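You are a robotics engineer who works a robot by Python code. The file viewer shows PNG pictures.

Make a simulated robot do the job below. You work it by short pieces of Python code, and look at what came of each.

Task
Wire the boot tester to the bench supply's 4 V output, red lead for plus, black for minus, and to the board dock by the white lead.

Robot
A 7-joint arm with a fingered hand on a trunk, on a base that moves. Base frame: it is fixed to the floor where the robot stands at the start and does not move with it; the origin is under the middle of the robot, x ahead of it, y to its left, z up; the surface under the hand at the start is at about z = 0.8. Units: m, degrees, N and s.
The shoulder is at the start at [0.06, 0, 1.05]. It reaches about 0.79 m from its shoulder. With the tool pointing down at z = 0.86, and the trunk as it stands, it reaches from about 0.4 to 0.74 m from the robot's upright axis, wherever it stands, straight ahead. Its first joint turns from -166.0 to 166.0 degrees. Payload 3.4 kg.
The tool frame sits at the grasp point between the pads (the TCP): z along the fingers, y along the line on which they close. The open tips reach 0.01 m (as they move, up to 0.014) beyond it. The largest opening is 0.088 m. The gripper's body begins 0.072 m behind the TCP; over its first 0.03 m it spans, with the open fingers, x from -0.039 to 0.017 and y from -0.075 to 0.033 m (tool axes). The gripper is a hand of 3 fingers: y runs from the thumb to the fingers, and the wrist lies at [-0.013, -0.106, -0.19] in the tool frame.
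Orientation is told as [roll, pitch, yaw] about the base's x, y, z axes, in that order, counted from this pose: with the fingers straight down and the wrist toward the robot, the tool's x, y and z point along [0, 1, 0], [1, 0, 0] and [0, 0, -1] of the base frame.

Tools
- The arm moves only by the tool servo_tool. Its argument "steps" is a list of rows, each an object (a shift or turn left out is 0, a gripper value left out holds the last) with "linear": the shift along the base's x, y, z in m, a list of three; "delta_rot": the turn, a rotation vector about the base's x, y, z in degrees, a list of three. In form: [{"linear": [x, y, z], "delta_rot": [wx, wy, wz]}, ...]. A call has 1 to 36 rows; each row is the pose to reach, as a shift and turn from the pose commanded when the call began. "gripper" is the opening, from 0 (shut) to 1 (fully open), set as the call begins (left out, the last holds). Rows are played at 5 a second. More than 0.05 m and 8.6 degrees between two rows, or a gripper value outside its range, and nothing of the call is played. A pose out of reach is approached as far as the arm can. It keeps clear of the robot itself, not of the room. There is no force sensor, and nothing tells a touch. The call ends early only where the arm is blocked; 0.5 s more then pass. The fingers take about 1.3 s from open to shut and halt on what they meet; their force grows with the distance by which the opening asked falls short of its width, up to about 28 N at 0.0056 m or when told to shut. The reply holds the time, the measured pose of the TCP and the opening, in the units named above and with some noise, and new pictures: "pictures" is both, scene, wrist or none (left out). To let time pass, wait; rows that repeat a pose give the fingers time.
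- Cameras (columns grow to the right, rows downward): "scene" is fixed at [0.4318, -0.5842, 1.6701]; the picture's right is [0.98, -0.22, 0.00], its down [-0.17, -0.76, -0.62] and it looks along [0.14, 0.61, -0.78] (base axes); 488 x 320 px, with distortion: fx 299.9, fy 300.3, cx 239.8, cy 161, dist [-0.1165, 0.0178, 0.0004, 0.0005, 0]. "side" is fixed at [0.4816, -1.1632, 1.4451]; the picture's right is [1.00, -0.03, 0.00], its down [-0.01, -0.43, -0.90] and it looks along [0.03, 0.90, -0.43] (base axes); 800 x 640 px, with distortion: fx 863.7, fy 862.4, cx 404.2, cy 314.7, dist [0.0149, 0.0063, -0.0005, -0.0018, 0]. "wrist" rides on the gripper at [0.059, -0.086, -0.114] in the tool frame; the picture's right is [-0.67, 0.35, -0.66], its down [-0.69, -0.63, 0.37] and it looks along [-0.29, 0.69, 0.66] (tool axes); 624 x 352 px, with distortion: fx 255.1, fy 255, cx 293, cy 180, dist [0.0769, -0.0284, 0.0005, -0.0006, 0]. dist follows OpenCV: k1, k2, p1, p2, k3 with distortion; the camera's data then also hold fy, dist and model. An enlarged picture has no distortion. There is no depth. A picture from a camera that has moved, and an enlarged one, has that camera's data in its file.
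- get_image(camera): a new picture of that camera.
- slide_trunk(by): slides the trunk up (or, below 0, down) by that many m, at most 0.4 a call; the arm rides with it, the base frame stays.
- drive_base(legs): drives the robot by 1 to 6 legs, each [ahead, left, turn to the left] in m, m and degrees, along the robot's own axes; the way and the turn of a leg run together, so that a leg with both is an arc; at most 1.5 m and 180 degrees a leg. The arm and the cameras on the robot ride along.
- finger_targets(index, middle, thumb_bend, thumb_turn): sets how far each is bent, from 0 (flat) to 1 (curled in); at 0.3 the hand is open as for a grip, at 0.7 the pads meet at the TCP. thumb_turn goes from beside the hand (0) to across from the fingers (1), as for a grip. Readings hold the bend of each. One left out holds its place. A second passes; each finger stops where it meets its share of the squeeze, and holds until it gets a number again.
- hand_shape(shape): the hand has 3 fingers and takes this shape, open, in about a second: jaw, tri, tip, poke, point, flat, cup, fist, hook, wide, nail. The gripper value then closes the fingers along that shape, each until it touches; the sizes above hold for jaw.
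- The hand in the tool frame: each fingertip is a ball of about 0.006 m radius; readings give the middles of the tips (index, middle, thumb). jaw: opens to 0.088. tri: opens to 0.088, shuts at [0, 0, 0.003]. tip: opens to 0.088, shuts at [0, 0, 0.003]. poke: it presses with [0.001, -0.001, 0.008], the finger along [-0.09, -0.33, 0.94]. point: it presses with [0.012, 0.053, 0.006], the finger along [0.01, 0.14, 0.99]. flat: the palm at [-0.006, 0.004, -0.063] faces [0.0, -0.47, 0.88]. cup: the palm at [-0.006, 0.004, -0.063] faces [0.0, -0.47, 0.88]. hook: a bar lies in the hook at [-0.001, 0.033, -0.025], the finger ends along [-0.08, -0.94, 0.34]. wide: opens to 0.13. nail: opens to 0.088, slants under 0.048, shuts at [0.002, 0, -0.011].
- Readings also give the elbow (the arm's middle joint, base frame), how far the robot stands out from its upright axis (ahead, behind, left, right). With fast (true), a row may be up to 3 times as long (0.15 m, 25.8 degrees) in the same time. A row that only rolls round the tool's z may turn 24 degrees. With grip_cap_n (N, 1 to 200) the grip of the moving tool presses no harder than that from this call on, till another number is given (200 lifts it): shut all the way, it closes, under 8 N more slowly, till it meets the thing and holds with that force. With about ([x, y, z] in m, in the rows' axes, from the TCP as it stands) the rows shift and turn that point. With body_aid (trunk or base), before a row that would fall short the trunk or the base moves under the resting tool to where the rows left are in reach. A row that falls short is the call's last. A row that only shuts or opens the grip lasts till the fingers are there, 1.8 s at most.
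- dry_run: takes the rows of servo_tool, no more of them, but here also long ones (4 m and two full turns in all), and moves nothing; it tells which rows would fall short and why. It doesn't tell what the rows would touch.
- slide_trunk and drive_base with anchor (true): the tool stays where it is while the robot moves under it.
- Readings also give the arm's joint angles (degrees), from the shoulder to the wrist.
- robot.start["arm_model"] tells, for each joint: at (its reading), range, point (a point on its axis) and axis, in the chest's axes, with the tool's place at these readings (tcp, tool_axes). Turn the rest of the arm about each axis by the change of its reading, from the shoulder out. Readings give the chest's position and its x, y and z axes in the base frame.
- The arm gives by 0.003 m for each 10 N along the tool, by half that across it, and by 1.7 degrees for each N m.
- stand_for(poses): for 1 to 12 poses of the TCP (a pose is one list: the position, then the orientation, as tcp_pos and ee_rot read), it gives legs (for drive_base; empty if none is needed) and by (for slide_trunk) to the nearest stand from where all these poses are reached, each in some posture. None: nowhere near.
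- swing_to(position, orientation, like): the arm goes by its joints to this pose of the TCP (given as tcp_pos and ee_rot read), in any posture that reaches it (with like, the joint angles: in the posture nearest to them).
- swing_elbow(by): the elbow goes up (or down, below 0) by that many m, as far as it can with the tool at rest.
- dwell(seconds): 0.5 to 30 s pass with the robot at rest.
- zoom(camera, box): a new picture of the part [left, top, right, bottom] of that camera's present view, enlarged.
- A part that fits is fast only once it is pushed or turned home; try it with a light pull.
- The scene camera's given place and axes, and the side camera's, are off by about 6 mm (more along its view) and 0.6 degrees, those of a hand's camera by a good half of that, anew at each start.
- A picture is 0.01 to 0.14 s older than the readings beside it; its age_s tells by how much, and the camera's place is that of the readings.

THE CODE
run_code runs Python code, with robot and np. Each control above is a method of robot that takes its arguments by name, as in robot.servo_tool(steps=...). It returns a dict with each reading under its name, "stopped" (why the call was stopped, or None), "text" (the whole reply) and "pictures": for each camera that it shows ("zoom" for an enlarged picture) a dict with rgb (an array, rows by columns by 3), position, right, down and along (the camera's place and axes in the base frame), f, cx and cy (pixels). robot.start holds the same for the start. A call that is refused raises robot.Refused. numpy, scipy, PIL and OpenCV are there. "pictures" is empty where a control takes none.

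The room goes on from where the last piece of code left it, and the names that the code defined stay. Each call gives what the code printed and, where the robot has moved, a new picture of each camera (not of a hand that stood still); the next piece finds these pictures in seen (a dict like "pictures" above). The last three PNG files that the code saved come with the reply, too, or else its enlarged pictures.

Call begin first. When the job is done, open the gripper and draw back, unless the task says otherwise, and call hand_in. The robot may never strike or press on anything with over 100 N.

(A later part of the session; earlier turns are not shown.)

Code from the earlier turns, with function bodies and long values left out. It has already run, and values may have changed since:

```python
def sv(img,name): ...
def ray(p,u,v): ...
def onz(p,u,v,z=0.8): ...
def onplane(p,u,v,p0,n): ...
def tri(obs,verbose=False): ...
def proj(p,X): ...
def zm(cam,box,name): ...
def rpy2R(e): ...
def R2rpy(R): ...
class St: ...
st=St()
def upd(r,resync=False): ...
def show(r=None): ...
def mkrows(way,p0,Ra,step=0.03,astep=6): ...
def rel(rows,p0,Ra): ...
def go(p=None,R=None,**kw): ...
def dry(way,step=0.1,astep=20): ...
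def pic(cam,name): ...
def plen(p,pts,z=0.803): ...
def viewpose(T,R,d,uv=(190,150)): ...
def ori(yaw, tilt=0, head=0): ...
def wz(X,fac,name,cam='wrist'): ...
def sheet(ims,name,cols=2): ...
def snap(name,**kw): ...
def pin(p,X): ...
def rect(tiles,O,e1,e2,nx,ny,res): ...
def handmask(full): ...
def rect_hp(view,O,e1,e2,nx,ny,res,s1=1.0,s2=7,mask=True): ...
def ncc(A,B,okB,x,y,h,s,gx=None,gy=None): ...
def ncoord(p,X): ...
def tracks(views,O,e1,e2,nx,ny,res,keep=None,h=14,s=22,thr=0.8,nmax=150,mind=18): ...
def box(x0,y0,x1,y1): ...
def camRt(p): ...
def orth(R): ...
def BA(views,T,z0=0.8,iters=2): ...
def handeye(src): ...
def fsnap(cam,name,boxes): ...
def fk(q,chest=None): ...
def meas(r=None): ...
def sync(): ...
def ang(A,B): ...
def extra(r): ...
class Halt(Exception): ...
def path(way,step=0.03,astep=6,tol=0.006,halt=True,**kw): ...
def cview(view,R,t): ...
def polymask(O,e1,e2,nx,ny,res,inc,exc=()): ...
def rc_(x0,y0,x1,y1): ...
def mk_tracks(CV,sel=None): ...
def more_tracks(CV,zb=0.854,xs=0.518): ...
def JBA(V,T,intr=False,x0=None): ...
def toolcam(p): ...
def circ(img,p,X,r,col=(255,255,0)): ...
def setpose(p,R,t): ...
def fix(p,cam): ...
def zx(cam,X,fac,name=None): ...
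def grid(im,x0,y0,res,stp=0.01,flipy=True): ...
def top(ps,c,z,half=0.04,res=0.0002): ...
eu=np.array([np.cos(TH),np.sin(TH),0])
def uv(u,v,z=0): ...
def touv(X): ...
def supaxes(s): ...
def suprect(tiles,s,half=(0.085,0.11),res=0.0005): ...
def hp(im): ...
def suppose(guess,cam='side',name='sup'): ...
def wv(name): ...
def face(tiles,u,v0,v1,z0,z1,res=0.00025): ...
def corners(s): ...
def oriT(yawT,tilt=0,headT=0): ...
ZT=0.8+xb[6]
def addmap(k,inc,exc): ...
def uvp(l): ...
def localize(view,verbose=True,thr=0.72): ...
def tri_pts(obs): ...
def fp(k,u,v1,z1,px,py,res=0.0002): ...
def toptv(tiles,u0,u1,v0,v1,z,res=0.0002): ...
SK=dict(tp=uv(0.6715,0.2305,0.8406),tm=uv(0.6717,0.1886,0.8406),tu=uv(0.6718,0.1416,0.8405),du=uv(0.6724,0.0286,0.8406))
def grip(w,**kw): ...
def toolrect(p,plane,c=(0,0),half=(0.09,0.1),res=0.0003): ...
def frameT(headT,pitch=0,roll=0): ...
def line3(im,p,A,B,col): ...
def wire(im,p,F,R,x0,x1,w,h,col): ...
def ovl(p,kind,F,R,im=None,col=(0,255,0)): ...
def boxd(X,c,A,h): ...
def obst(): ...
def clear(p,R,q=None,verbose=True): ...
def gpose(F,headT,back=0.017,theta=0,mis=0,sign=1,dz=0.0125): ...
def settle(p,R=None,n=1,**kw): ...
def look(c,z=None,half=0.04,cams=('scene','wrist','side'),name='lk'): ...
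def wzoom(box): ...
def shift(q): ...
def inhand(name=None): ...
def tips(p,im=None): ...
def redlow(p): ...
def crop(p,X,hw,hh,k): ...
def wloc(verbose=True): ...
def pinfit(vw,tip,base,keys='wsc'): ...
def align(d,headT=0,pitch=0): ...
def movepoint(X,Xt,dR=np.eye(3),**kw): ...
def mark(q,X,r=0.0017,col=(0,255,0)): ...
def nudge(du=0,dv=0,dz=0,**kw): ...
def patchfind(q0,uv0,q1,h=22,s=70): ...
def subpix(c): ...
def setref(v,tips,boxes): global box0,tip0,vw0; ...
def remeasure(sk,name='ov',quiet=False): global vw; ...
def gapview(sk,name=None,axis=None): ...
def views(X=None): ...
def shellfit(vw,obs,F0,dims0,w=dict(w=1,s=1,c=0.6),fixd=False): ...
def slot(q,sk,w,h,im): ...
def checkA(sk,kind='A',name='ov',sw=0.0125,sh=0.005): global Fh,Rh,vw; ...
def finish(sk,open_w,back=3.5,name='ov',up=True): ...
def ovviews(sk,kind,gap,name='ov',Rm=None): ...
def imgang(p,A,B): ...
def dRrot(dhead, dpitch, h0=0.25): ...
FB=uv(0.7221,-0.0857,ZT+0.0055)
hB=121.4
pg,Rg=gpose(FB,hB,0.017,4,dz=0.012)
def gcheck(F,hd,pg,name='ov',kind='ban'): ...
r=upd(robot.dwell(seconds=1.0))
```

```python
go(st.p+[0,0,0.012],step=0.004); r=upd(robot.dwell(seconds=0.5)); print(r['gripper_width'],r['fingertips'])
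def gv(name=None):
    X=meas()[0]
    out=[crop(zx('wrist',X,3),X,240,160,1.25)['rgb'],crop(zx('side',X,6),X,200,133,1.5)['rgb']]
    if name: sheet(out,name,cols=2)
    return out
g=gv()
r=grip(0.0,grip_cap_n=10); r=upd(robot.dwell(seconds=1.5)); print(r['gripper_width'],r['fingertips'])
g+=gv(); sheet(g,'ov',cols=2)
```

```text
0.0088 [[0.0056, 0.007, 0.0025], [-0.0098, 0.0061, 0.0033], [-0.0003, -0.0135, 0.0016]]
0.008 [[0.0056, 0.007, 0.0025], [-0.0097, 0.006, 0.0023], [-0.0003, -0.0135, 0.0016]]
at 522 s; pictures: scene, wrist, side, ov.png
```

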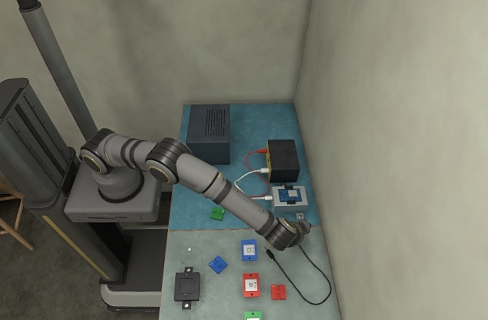

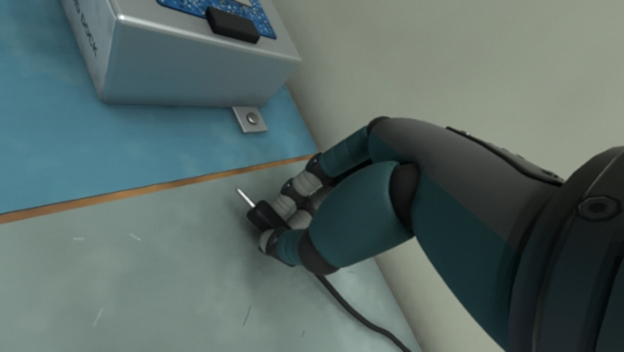

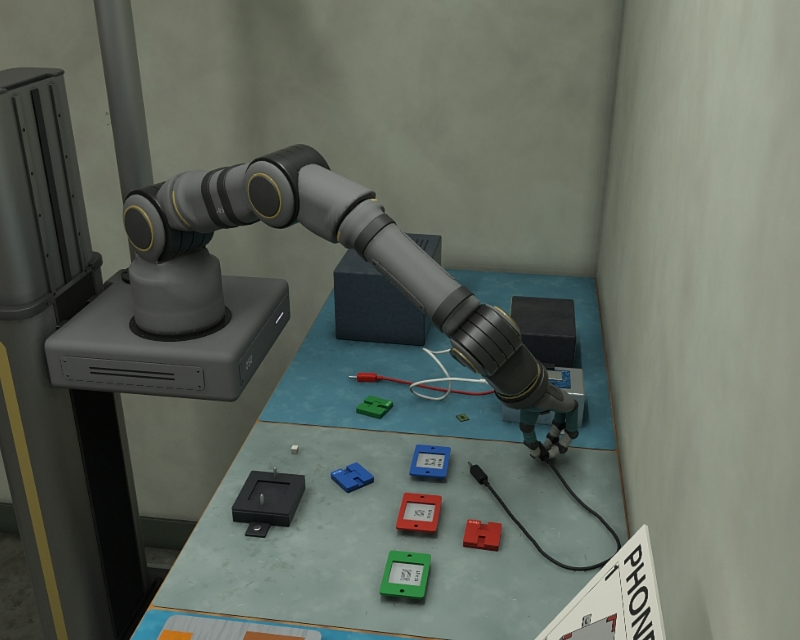

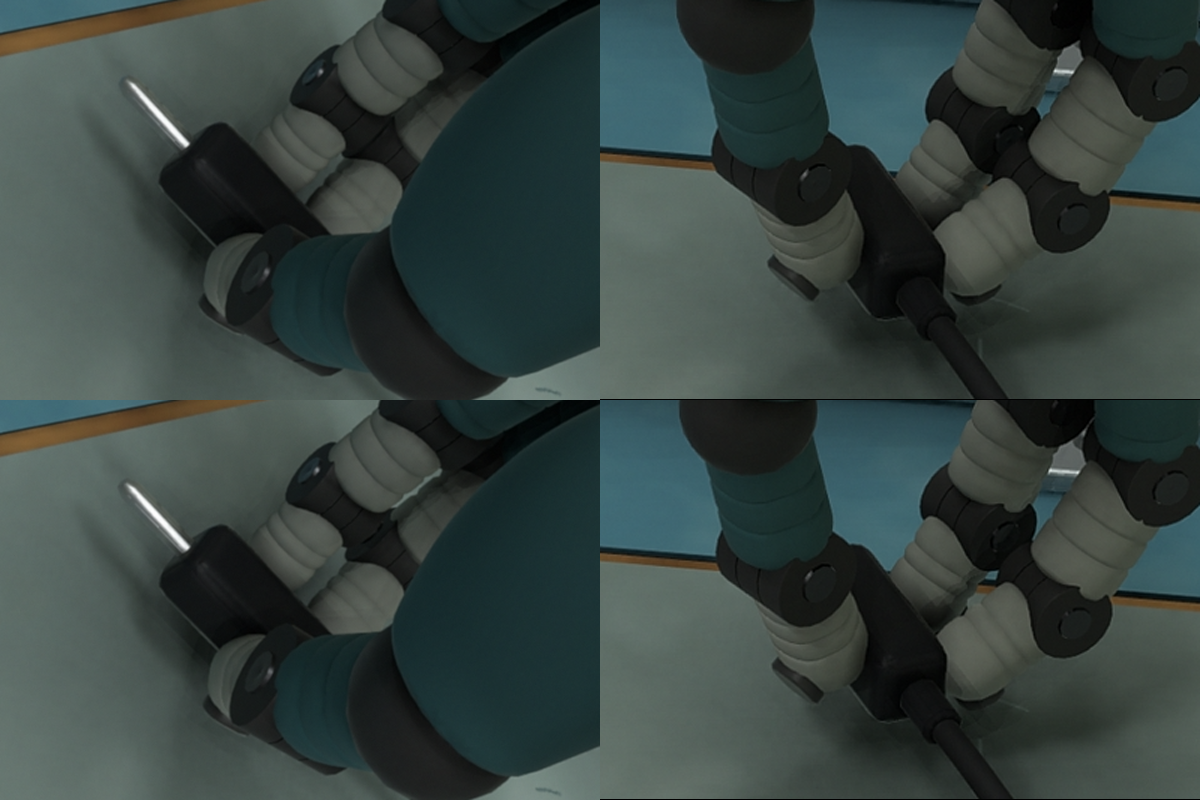

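```python
wayL=[(uv(0.728,-0.11,0.92),oriT(31,4,121)),(uv(0.72,-0.14,1.03),oriT(10,12,20)),(uv(0.715,-0.16,1.14),oriT(-15,25,0)),(uv(0.715,-0.16,1.22),oriT(-30,35,-10)),(uv(0.71,-0.155,1.30),oriT(-45,42,-10))]
wayC=[(uv(0.60,-0.05,1.31),oriT(-65,36,0)),(uv(0.455,0.135,1.30),oriT(-90,30,0))]
wayD=[(uv(0.47,0.135,1.22),oriT(-90,25,0)),(uv(0.56,0.14,1.10),oriT(-90,15,0)),(uv(0.62,0.1886,0.95),oriT(-90,4,0)),(uv(0.63,0.1886,0.845),oriT(-90,4,0)),(uv(0.66,0.1886,0.845),oriT(-90,4,0))]
dry(wayL+wayC+wayD,step=0.08,astep=15)
```

```text
every row is in reach
fingertips at the last pose, as now bent (base frame): [[0.688, 0.051, 0.843], [0.673, 0.055, 0.842], [0.687, 0.072, 0.844]]
at 522 s; pictures: scene, wrist, side
```

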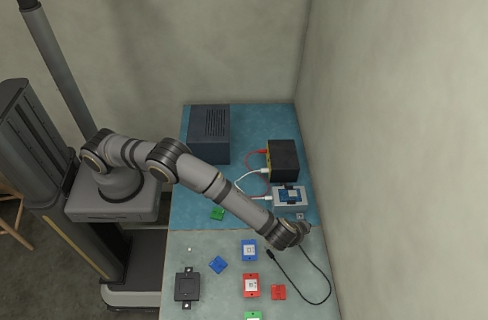

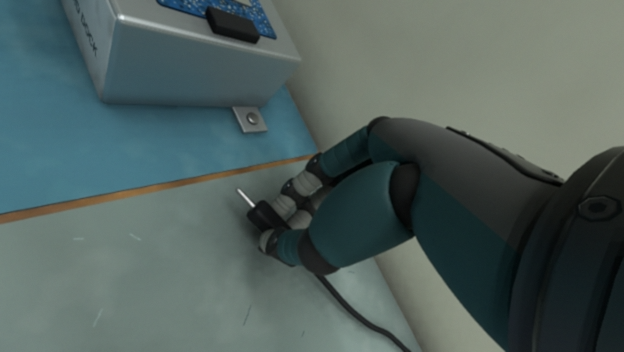

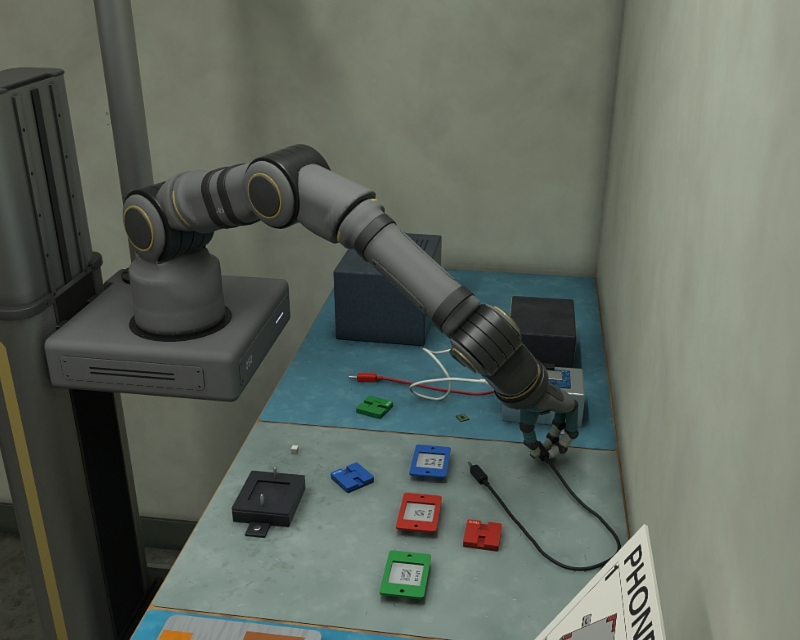

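```python
path(wayL[:2],step=0.015,astep=3); r=upd(robot.dwell(seconds=1.0)); print(r['gripper_width'],r['fingertips'])
s1=zx('side',uv(0.70,-0.19,0.90),2.2)['rgb']
path(wayL[2:3],step=0.012,astep=3); r=upd(robot.dwell(seconds=1.0)); print(r['gripper_width'],r['fingertips'])
s2=zx('side',uv(0.70,-0.19,0.92),2.2)['rgb']; sheet([s1,s2],'ov',cols=2)
```

```text
0.0085 [[0.0056, 0.007, 0.0025], [-0.0099, 0.0045, 0.003], [0.0005, -0.0151, 0.0019]]
0.008 [[0.0056, 0.007, 0.0025], [-0.0099, 0.0045, 0.003], [-0.0006, -0.0139, 0.0024]]
at 531 s; pictures: scene, wrist, side, ov.png
```

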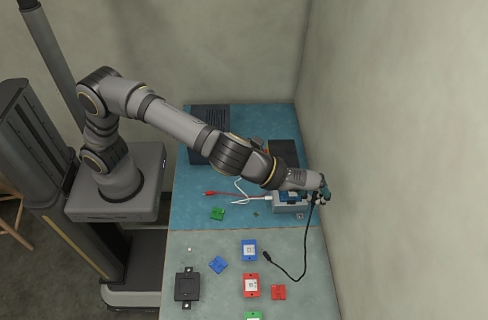

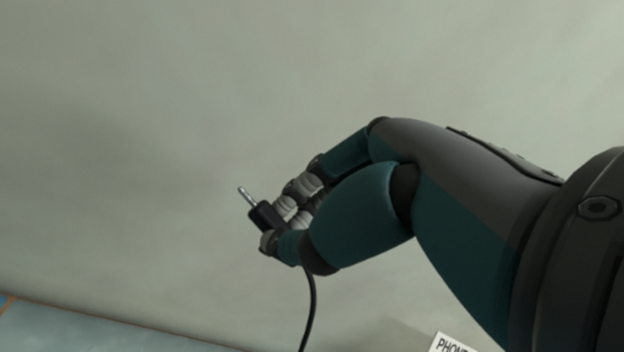

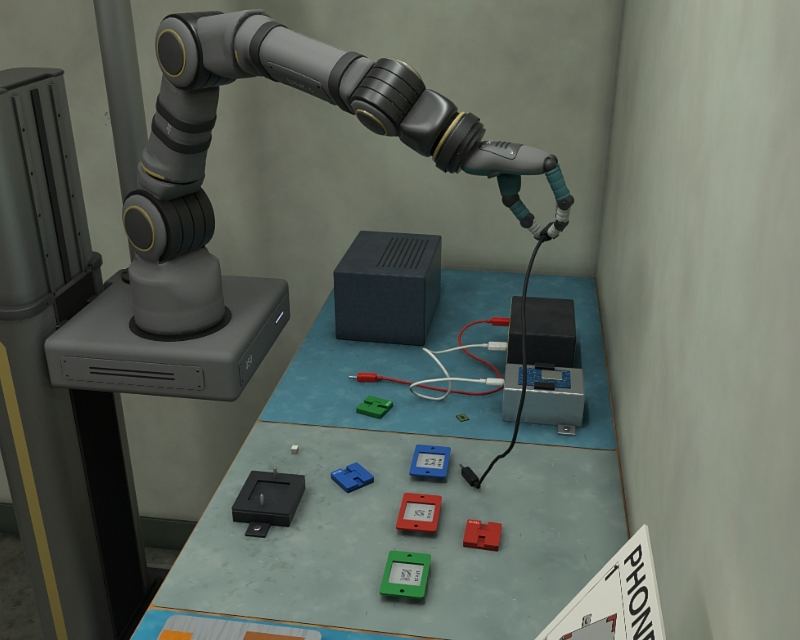

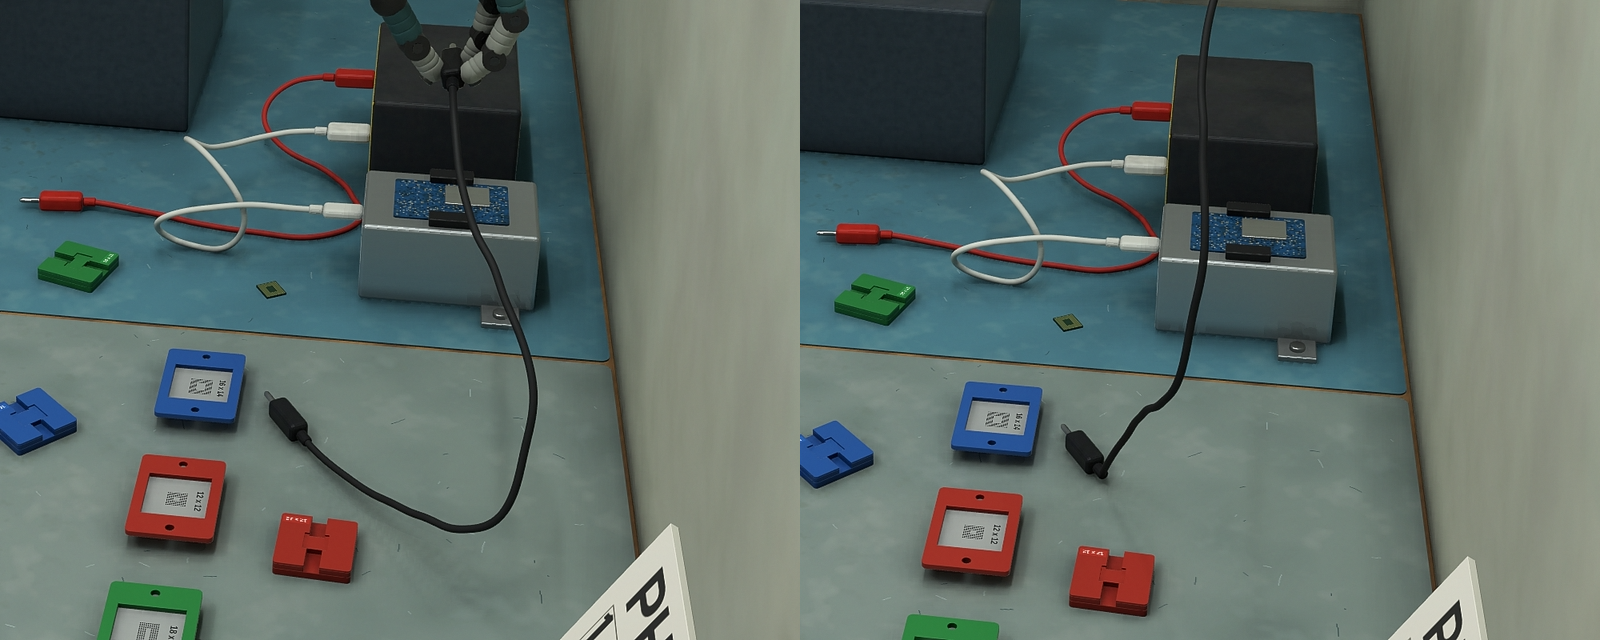

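```python
path(wayL[3:4],step=0.01,astep=2); r=upd(robot.dwell(seconds=1.0)); print(r['gripper_width'],r['fingertips'])
s1=zx('side',uv(0.70,-0.19,0.92),2.2)['rgb']
path(wayL[4:5],step=0.008,astep=2); r=upd(robot.dwell(seconds=3.0)); print(r['gripper_width'],r['fingertips'])
s2=zx('side',uv(0.70,-0.19,0.92),2.2)['rgb']; sheet([s1,s2],'ov',cols=2)
```

```text
0.008 [[0.0056, 0.007, 0.0025], [-0.0099, 0.0045, 0.003], [-0.0006, -0.0139, 0.0024]]
0.0059 [[0.0047, 0.0083, 0.0036], [-0.0099, 0.0045, 0.003], [-0.0003, -0.013, 0.0016]]
at 542 s; pictures: scene, wrist, side, ov.png
```

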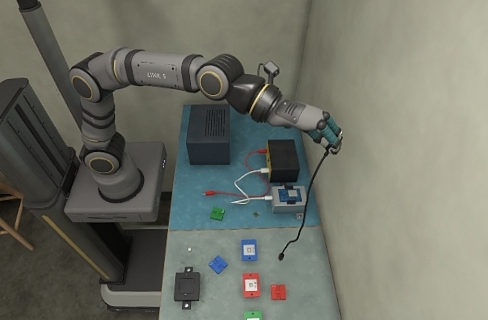

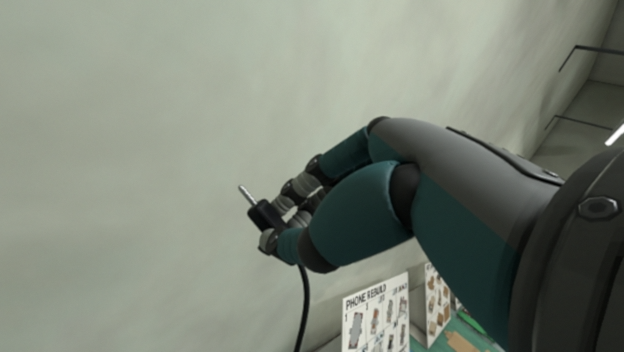

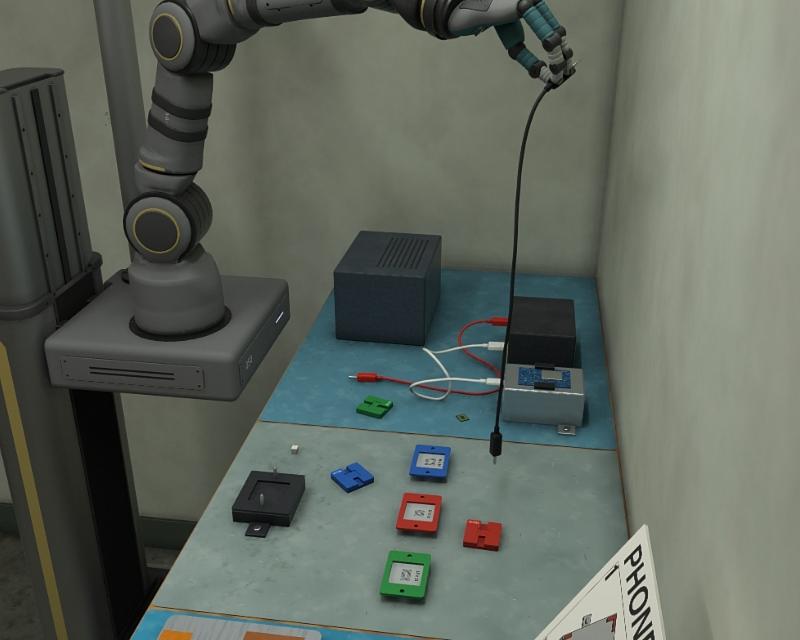

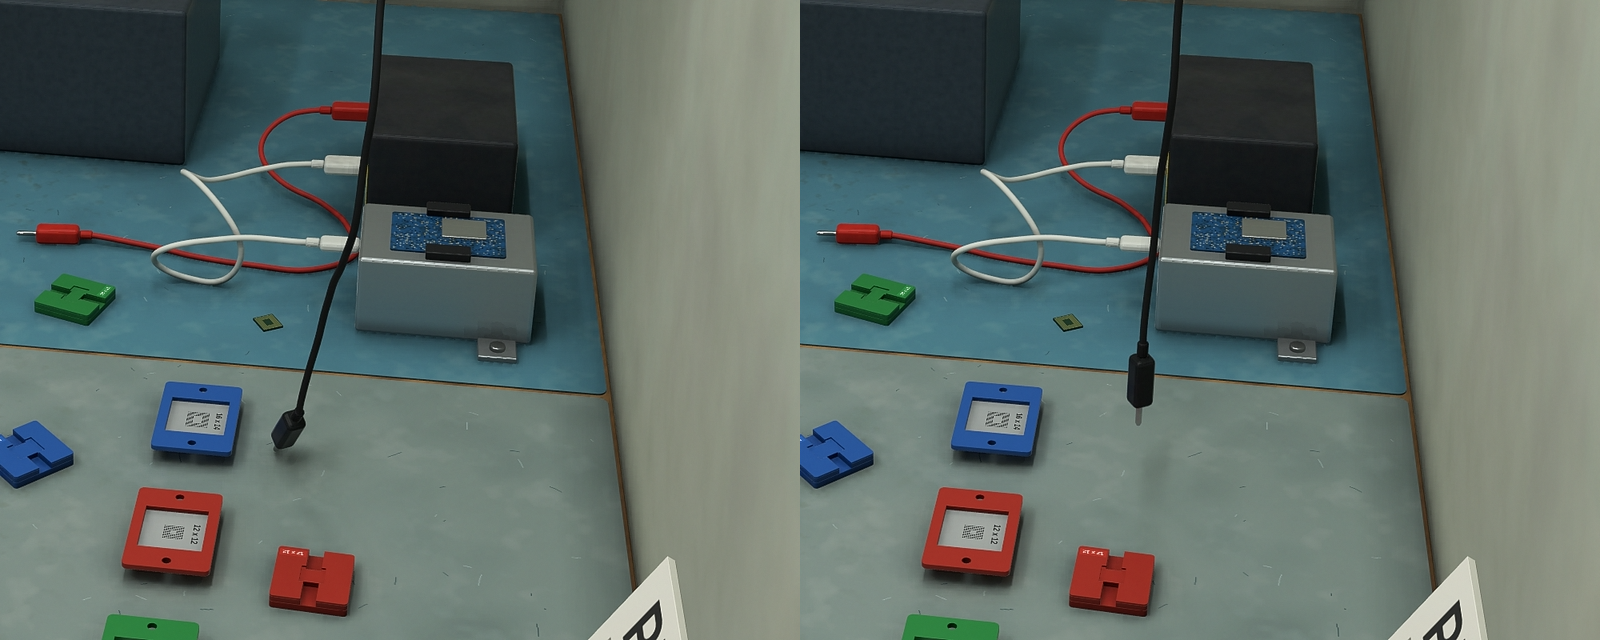

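```python
r=upd(robot.dwell(seconds=1.0)); print(r['gripper_width'],r['fingertips'])
T,e=tri([(fix(seen['side'],'side'),494,463),(fix(seen['scene'],'scene'),280,260)]); print(touv(T),e)
X=meas()[0]
sheet([crop(zx('wrist',X,4),X,240,160,1.25)['rgb'],crop(zx('side',X,6),X,200,133,1.5)['rgb'],crop(zx('scene',X,6),X,90,60,10/3)['rgb']],'ov',cols=3)
```

```text
0.0053 [[0.0047, 0.0068, 0.0026], [-0.0099, 0.0045, 0.003], [-0.0003, -0.0142, 0.0025]]
[ 0.6711 -0.1846  0.8496] [0.0006 0.0006]
at 549 s; pictures: scene, wrist, side, ov.png
```

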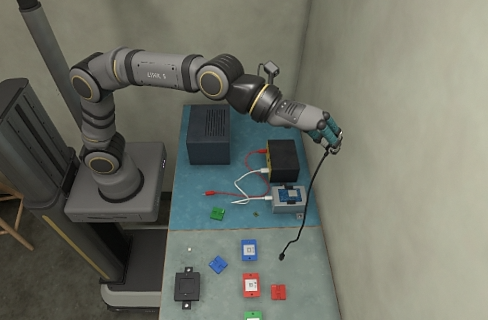

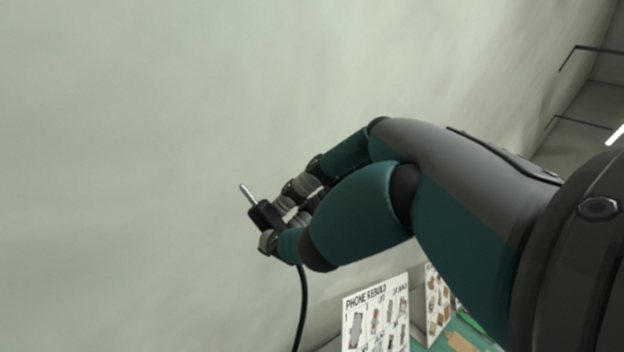

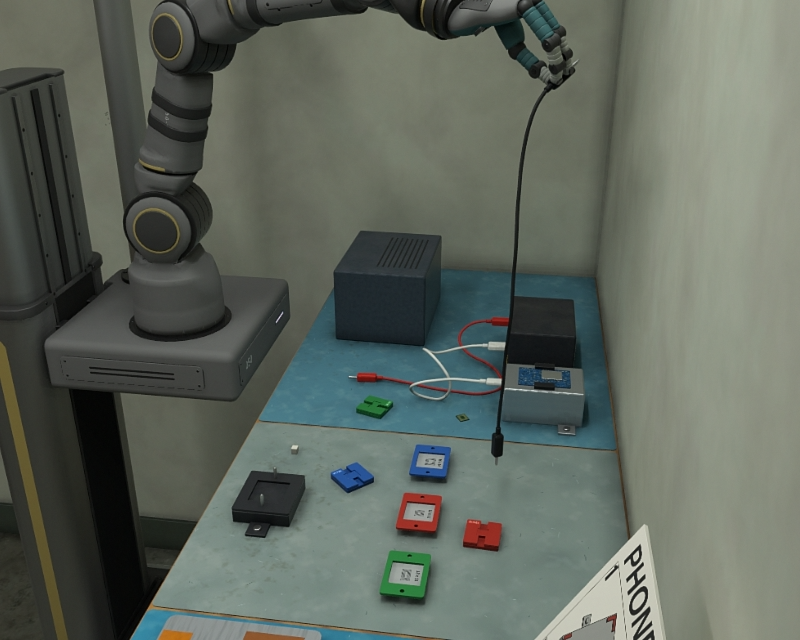

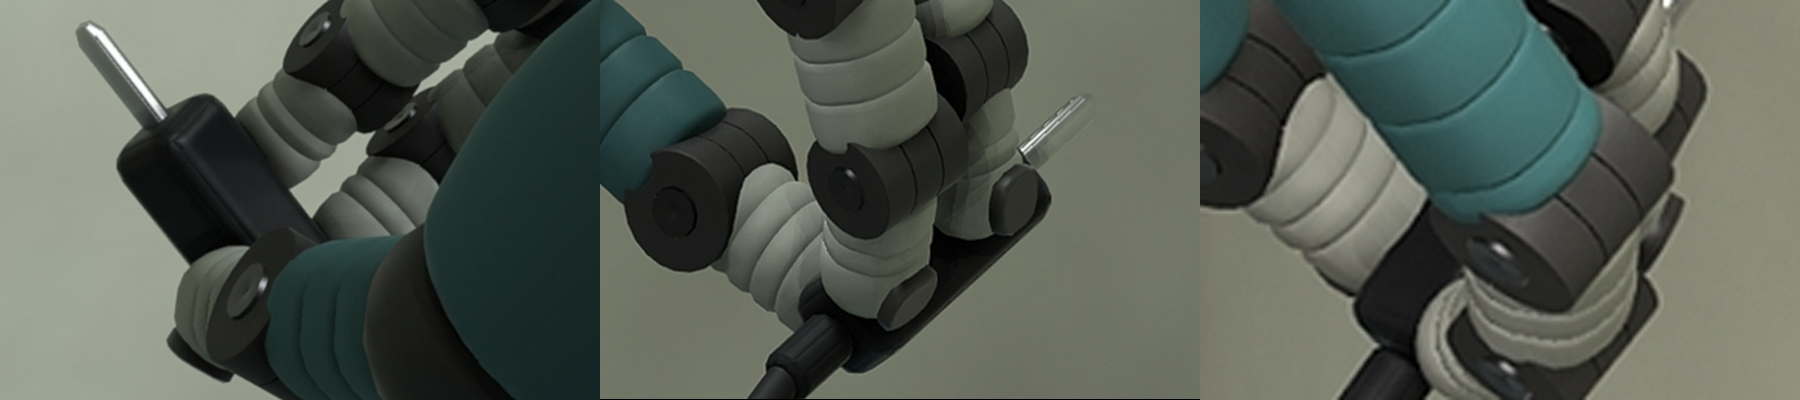

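```python
def smooth(way,T):
    # rows along way with an eased speed, over T seconds
    rows=mkrows(way,st.p,st.R,0.001,0.25); n=int(T*5); s=(1-np.cos(np.pi*np.arange(1,n+1)/n))/2
    return [rows[min(len(rows)-1,max(0,int(round(x*len(rows)))-1))] for x in s]
w=smooth(wayC,6.0)
r=robot.servo_tool(steps=rel(w,st.p,st.R)); st.p,st.R=w[-1][0].copy(),w[-1][1].copy(); st.last=r; print(r['stopped'],extra(r))
r=upd(robot.dwell(seconds=1.5)); print(r['gripper_width'],r['fingertips']); show()
X=meas()[0]
sheet([crop(zx('wrist',X,4),X,240,160,1.25)['rgb']],'ov',cols=1)
```

```text
None []
0.007 [[0.0047, 0.0068, 0.0026], [-0.0079, 0.0055, 0.0029], [0.0003, -0.0129, 0.0027]]
t 561.9 tcp [0.4715, 0.0453, 1.3004] rot [29.9, -0.1, -100.9] w 0.007 stopped None 
  q [-25.3, -15.3, 14.8, 82.0, -45.8, 110.9, 121.6] elbow [0.1546, 0.0304, 1.3072] trunk [-0.519, 0.071] base [0.1354, 0.0413, -11.1]
at 562 s; pictures: scene, wrist, side, ov.png
```

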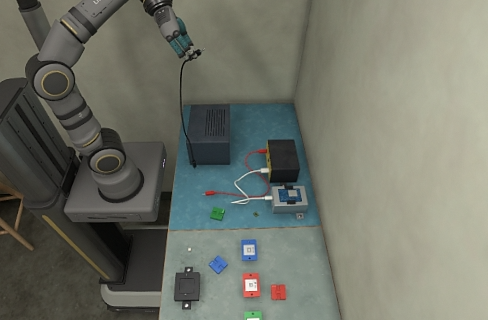

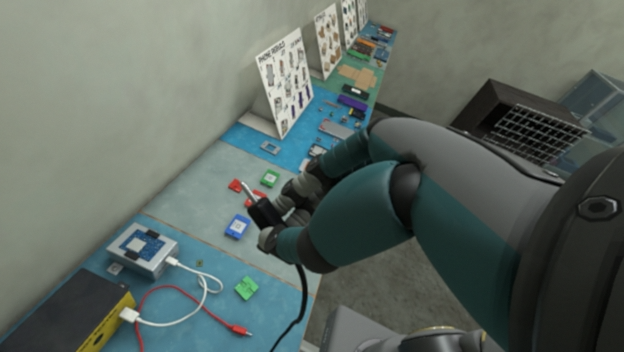

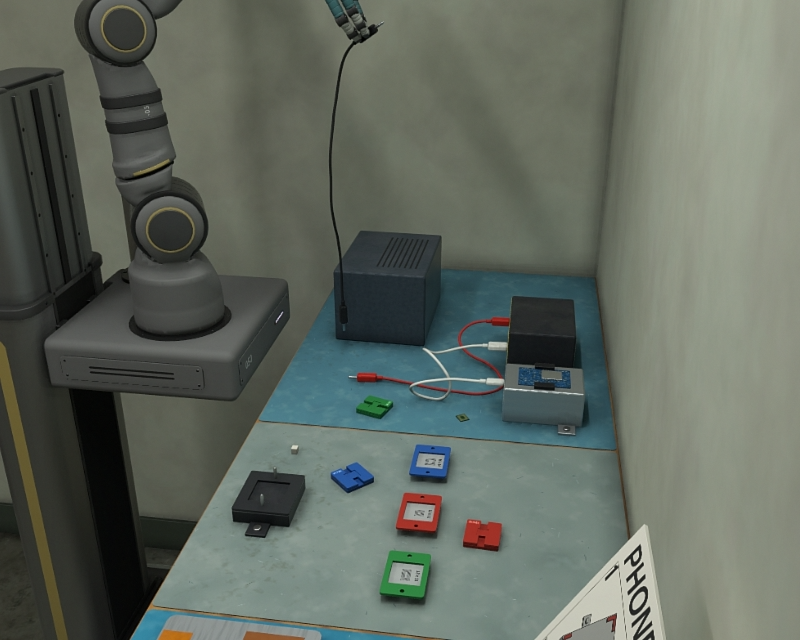

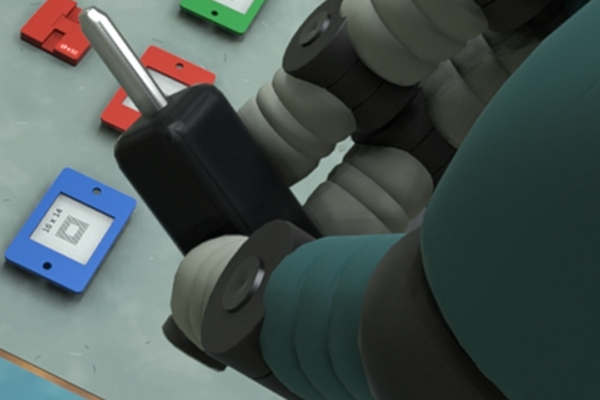

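```python
T,e=tri([(fix(seen['side'],'side'),344,330),(fix(seen['scene'],'scene'),195,168)]); T=touv(T); print(T,e)
def play(way,T):
    w=smooth(way,T); r=robot.servo_tool(steps=rel(w,st.p,st.R)); st.p,st.R=w[-1][0].copy(),w[-1][1].copy(); st.last=r
    if r['stopped'] or extra(r): print(r['stopped'],extra(r)); sync(); raise Halt()
    return r
d=np.clip(np.array([0.395,0.135])-T[:2],-0.025,0.025); zl=1.30-(T[2]-ZT)
u0,v0=0.455+d[0],0.135+d[1]
play([(uv(u0,v0,zl+0.002),oriT(-90,30,0))],2.4)
play([(uv(u0+0.05,v0,zl-0.025),oriT(-90,27,0)),(uv(u0+0.10,v0,zl-0.075),oriT(-90,22,0)),(uv(u0+0.125,v0,zl-0.13),oriT(-90,15,0))],4.0)
r=upd(robot.dwell(seconds=0.5)); print(r['gripper_width'],r['fingertips']); show()
```

```text
[0.4121 0.1573 0.8415] [0.0002 0.0002]
0.0064 [[0.0047, 0.0068, 0.0026], [-0.0079, 0.0055, 0.0029], [0.0005, -0.0127, 0.002]]
t 570.1 tcp [0.5757, 0.002, 1.1288] rot [15.0, -0.1, -101.2] w 0.0064 stopped None 
  q [-21.7, 1.9, 3.7, 93.9, -39.4, 89.8, 122.9] elbow [0.2315, 0.0431, 1.3022] trunk [-0.519, 0.071] base [0.1354, 0.0413, -11.1]
at 570 s; pictures: scene, wrist, side
```

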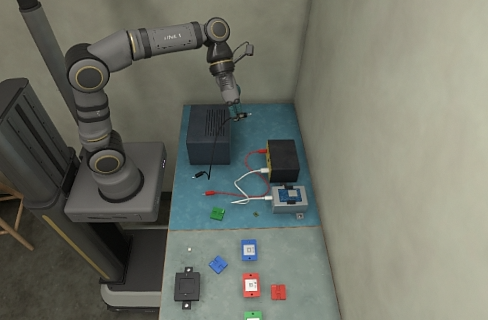

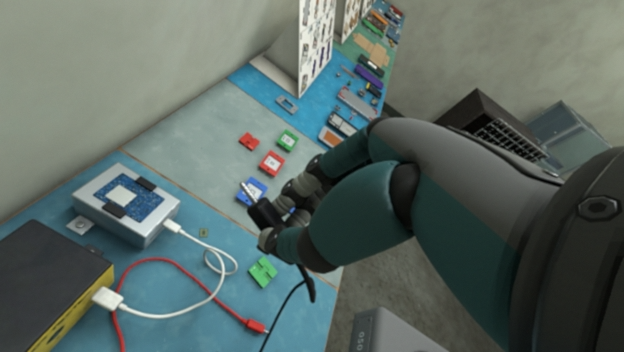

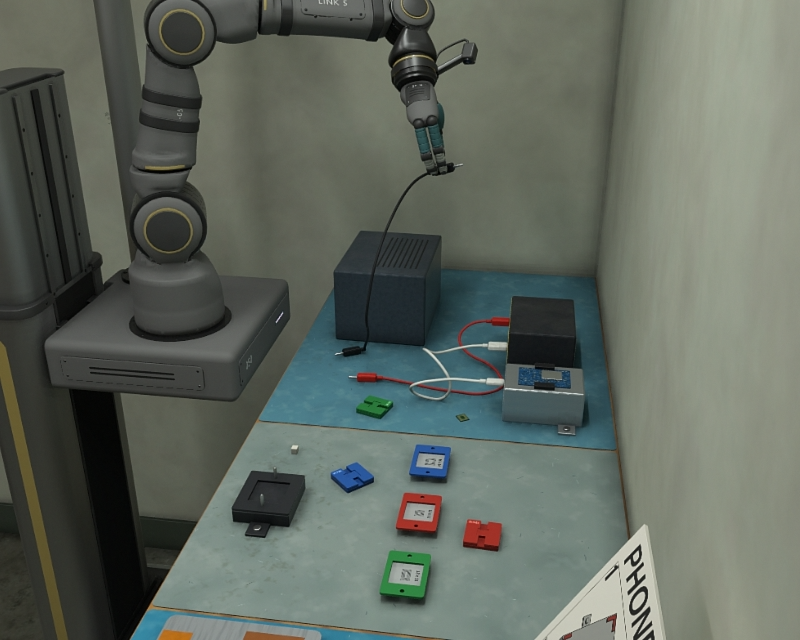

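```python
play([(uv(0.66,0.15,1.04),oriT(-90,8,0)),(uv(0.655,0.185,0.98),oriT(-90,4,0)),(uv(0.632,0.1886,0.93),oriT(-90,3,0))],5.0)
r=upd(robot.dwell(seconds=0.5)); print(r['gripper_width'],r['fingertips']); show()
vw=views(); sheet([vw[k]['rgb'] for k in 'wsc'],'ov',cols=3)
```

```text
0.007 [[0.005, 0.0079, 0.003], [-0.0079, 0.0055, 0.0029], [0.0005, -0.0127, 0.002]]
t 576.0 tcp [0.657, 0.0629, 0.9301] rot [3.0, -0.1, -100.8] w 0.007 stopped None 
  q [-25.4, 39.3, 3.7, 77.1, -35.9, 83.2, 130.3] elbow [0.3758, 0.08, 1.2231] trunk [-0.519, 0.071] base [0.1354, 0.0413, -11.1]
at 576 s; pictures: scene, wrist, side, ov.png
```

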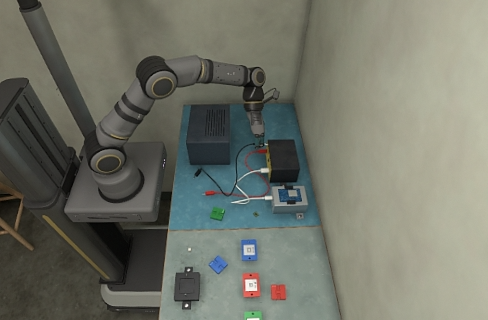

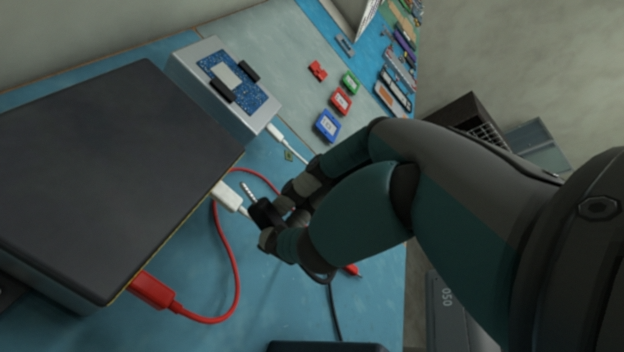

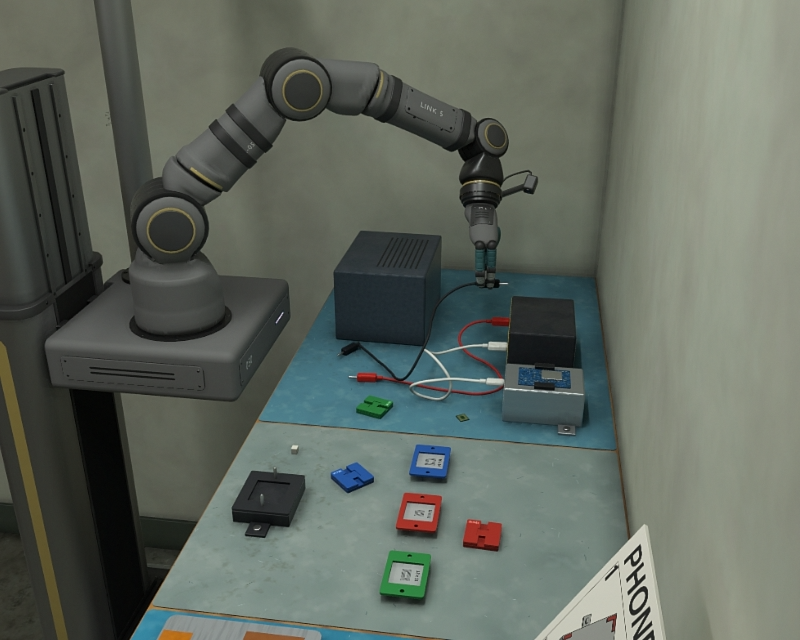

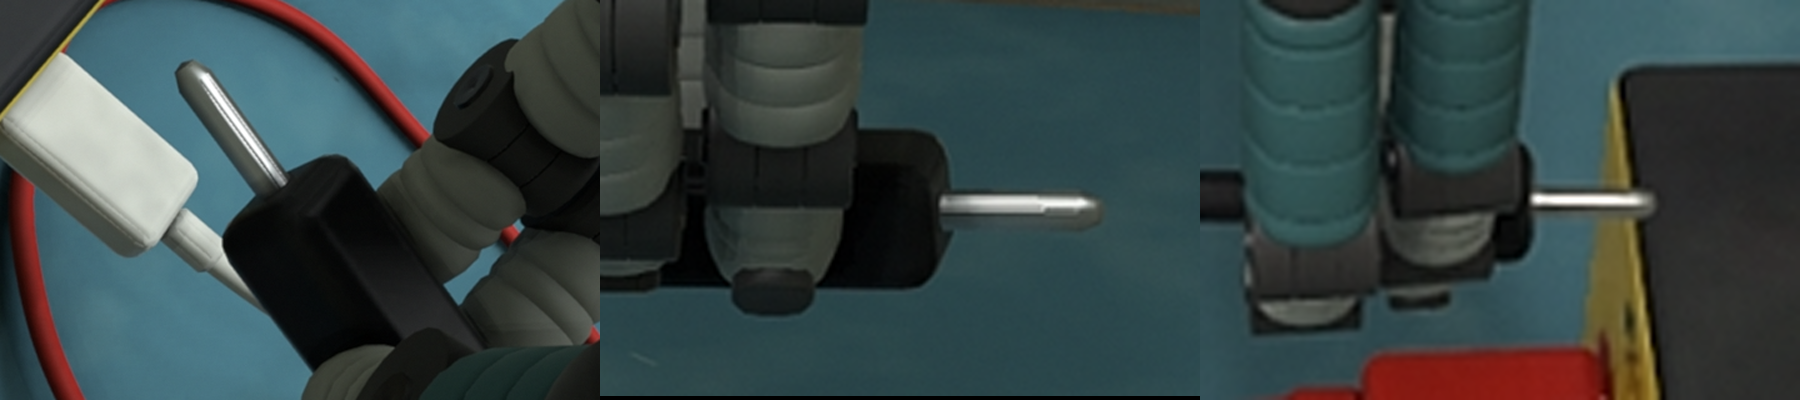

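```python
T,B=pinfit(vw,[(186,67),(502,211),(456,203)],[(273,187),(341,210),(332,203)])
t,R=meas(); TIP_T=R.T@(T-t); print(TIP_T)
def dirfit(vw,tip,base,keys='wsc',w=None):
    N=[]
    for i,k in enumerate(keys):
        o,a=ray(vw[k],*tip[i]); o,b=ray(vw[k],*base[i]); n=np.cross(a,b); n/=np.linalg.norm(n); N.append(n*(1 if w is None else w[i]))
    d=np.linalg.svd(np.array(N))[2][-1]; d*=np.sign(d@eu); e=touv(d)
    print('head',np.degrees(np.arctan2(e[1],e[0])).round(1),'pitch',np.degrees(np.arcsin(e[2])).round(1),'res',np.degrees(np.array(N)@d).round(1)); return d
d=dirfit(vw,[(186,67),(502,211),(456,203)],[(273,187),(341,210),(332,203)])
```

```text
tip [0.6658 0.1853 0.927 ] [1.04 0.49 0.55] base [0.6523 0.1874 0.9252] [0.56 0.29 0.28] len 13.8 head -9.0 pitch 7.6
[0.0327 0.0019 0.0048]
head -9.2 pitch 7.7 res [ 0.2  0.5 -0.5]
at 576 s; pictures: none, as the robot has not moved
```

```python
sk=SK['tm']
dR=align(d,-0.8,0.8)
movepoint(T,sk+uv(-0.012,0,0.07),dR,step=0.01,astep=2)
go(st.p+[0,0,-0.05],step=0.01); go(st.p+[0,0,-0.02]+0.004*eu,step=0.005); r=upd(robot.dwell(seconds=0.7)); print(r['gripper_width'],r['fingertips']); show()
vw=views(); sheet([vw[k]['rgb'] for k in 'wsc']+[mark(vw[k],sk) for k in 'wsc'],'ov',cols=3)
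```

```text
0.0072 [[0.0062, 0.0077, 0.0039], [-0.0079, 0.0055, 0.0029], [0.0005, -0.0123, 0.0018]]
t 582.1 tcp [0.6555, 0.0626, 0.848] rot [-3.7, 0.2, -92.9] w 0.0072 stopped None 
  q [-24.8, 48.1, 3.8, 78.1, -37.3, 75.1, 125.2] elbow [0.4037, 0.0828, 1.1928] trunk [-0.519, 0.071] base [0.1354, 0.0413, -11.1]
at 582 s; pictures: scene, wrist, side, ov.png
```

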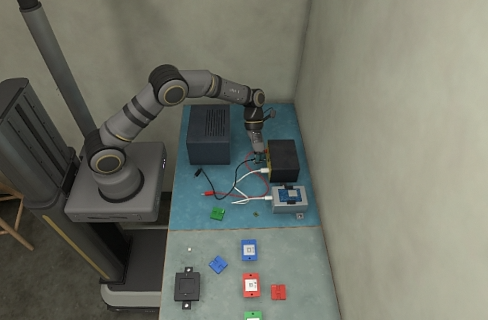

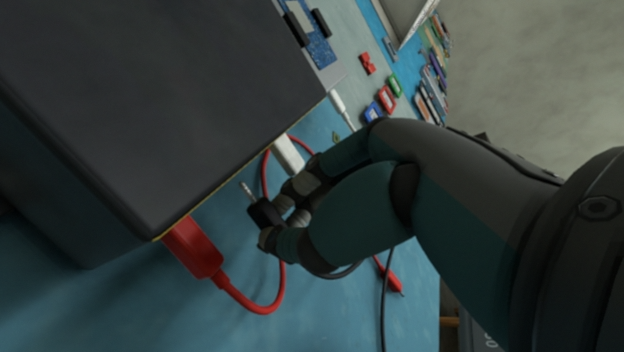

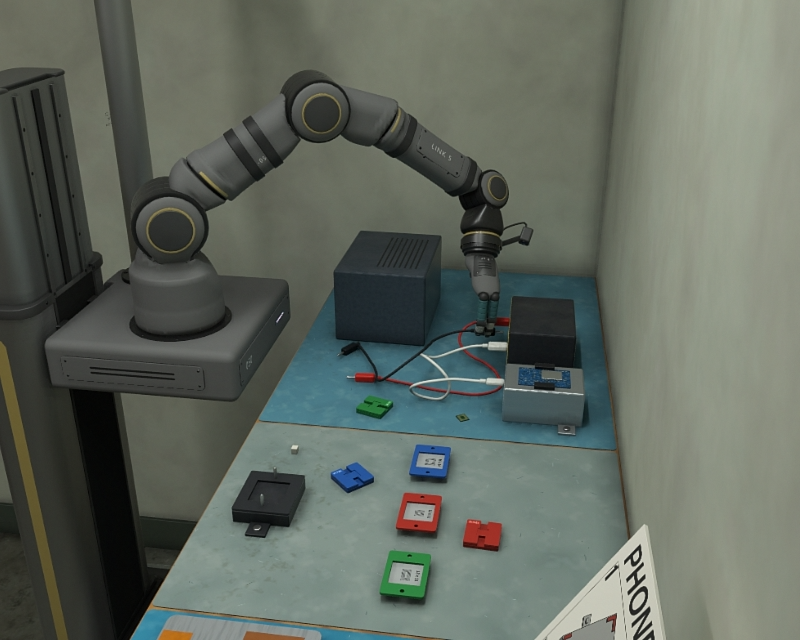

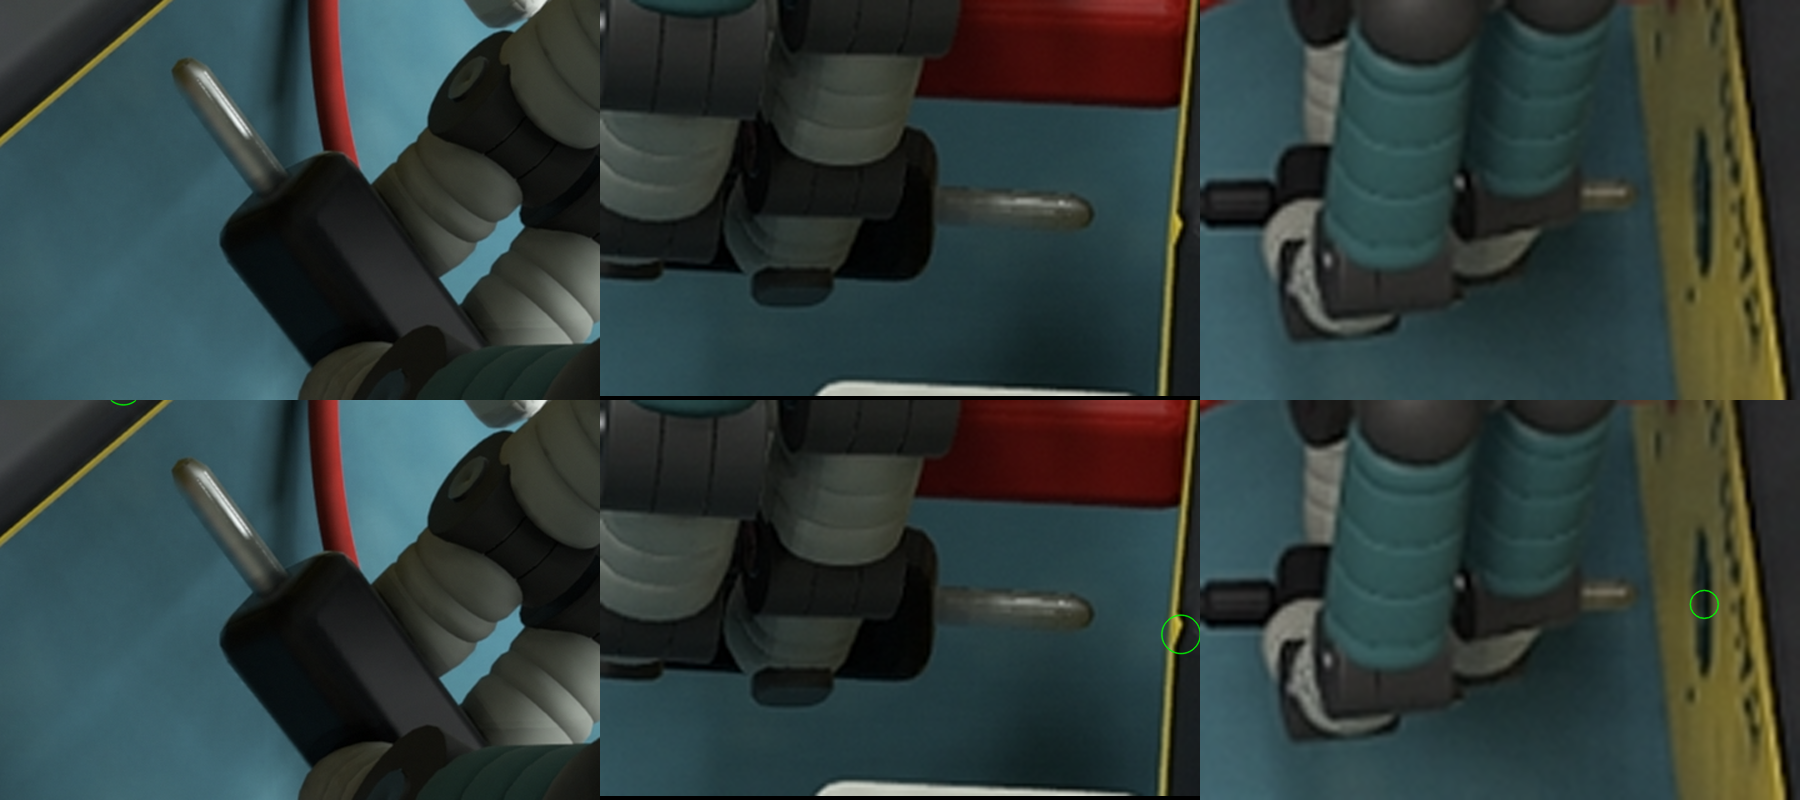

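```python
tp_=[(183,64),(493,214),(434,194)]
T,B=pinfit(vw,tp_,[(271,183),(337,205),(380,195.5)])
d=dirfit(vw,tp_,[(271,183),(337,205),(380,195.5)],w=[1,1,0.2])
X,e=tri([(vw['s'],493,214),(vw['c'],434,194)]); off=(touv(X)-touv(sk))*1e3; print('sc',off,'wsc',(touv(T)-touv(sk))*1e3)
t,R=meas(); TIP_T=R.T@(T-t)
setref(vw,tp_,[(400,180,500,240),(385,172,440,216)])
o=0.6*off+0.4*(touv(T)-touv(sk))*1e3
nudge(-o[0]-2.2,-o[1],-o[2],step=0.003)
est=remeasure(sk)
```

```text
tip [0.6634 0.1895 0.8416] [0.26 0.47 0.22] base [0.6523 0.1895 0.8418] [2.3  2.14 4.34] len 11.2 head 0.3 pitch -1.3
head -0.8 pitch 1.1 res [ 0.   0.  -0.1]
sc [-8.1053  1.4307  0.5491] wsc [-8.2602  0.9484  0.9507]
weak match c 0.6037372
{'wsc': [-13.34, -7.85, -4.97], 'sc': [-18.22, -20.16, 5.62], 'rd': [-3.43, -1.37, 0.75]} est [-13.8  -12.71   1.47]
at 584 s; pictures: scene, wrist, side, ov.png
```

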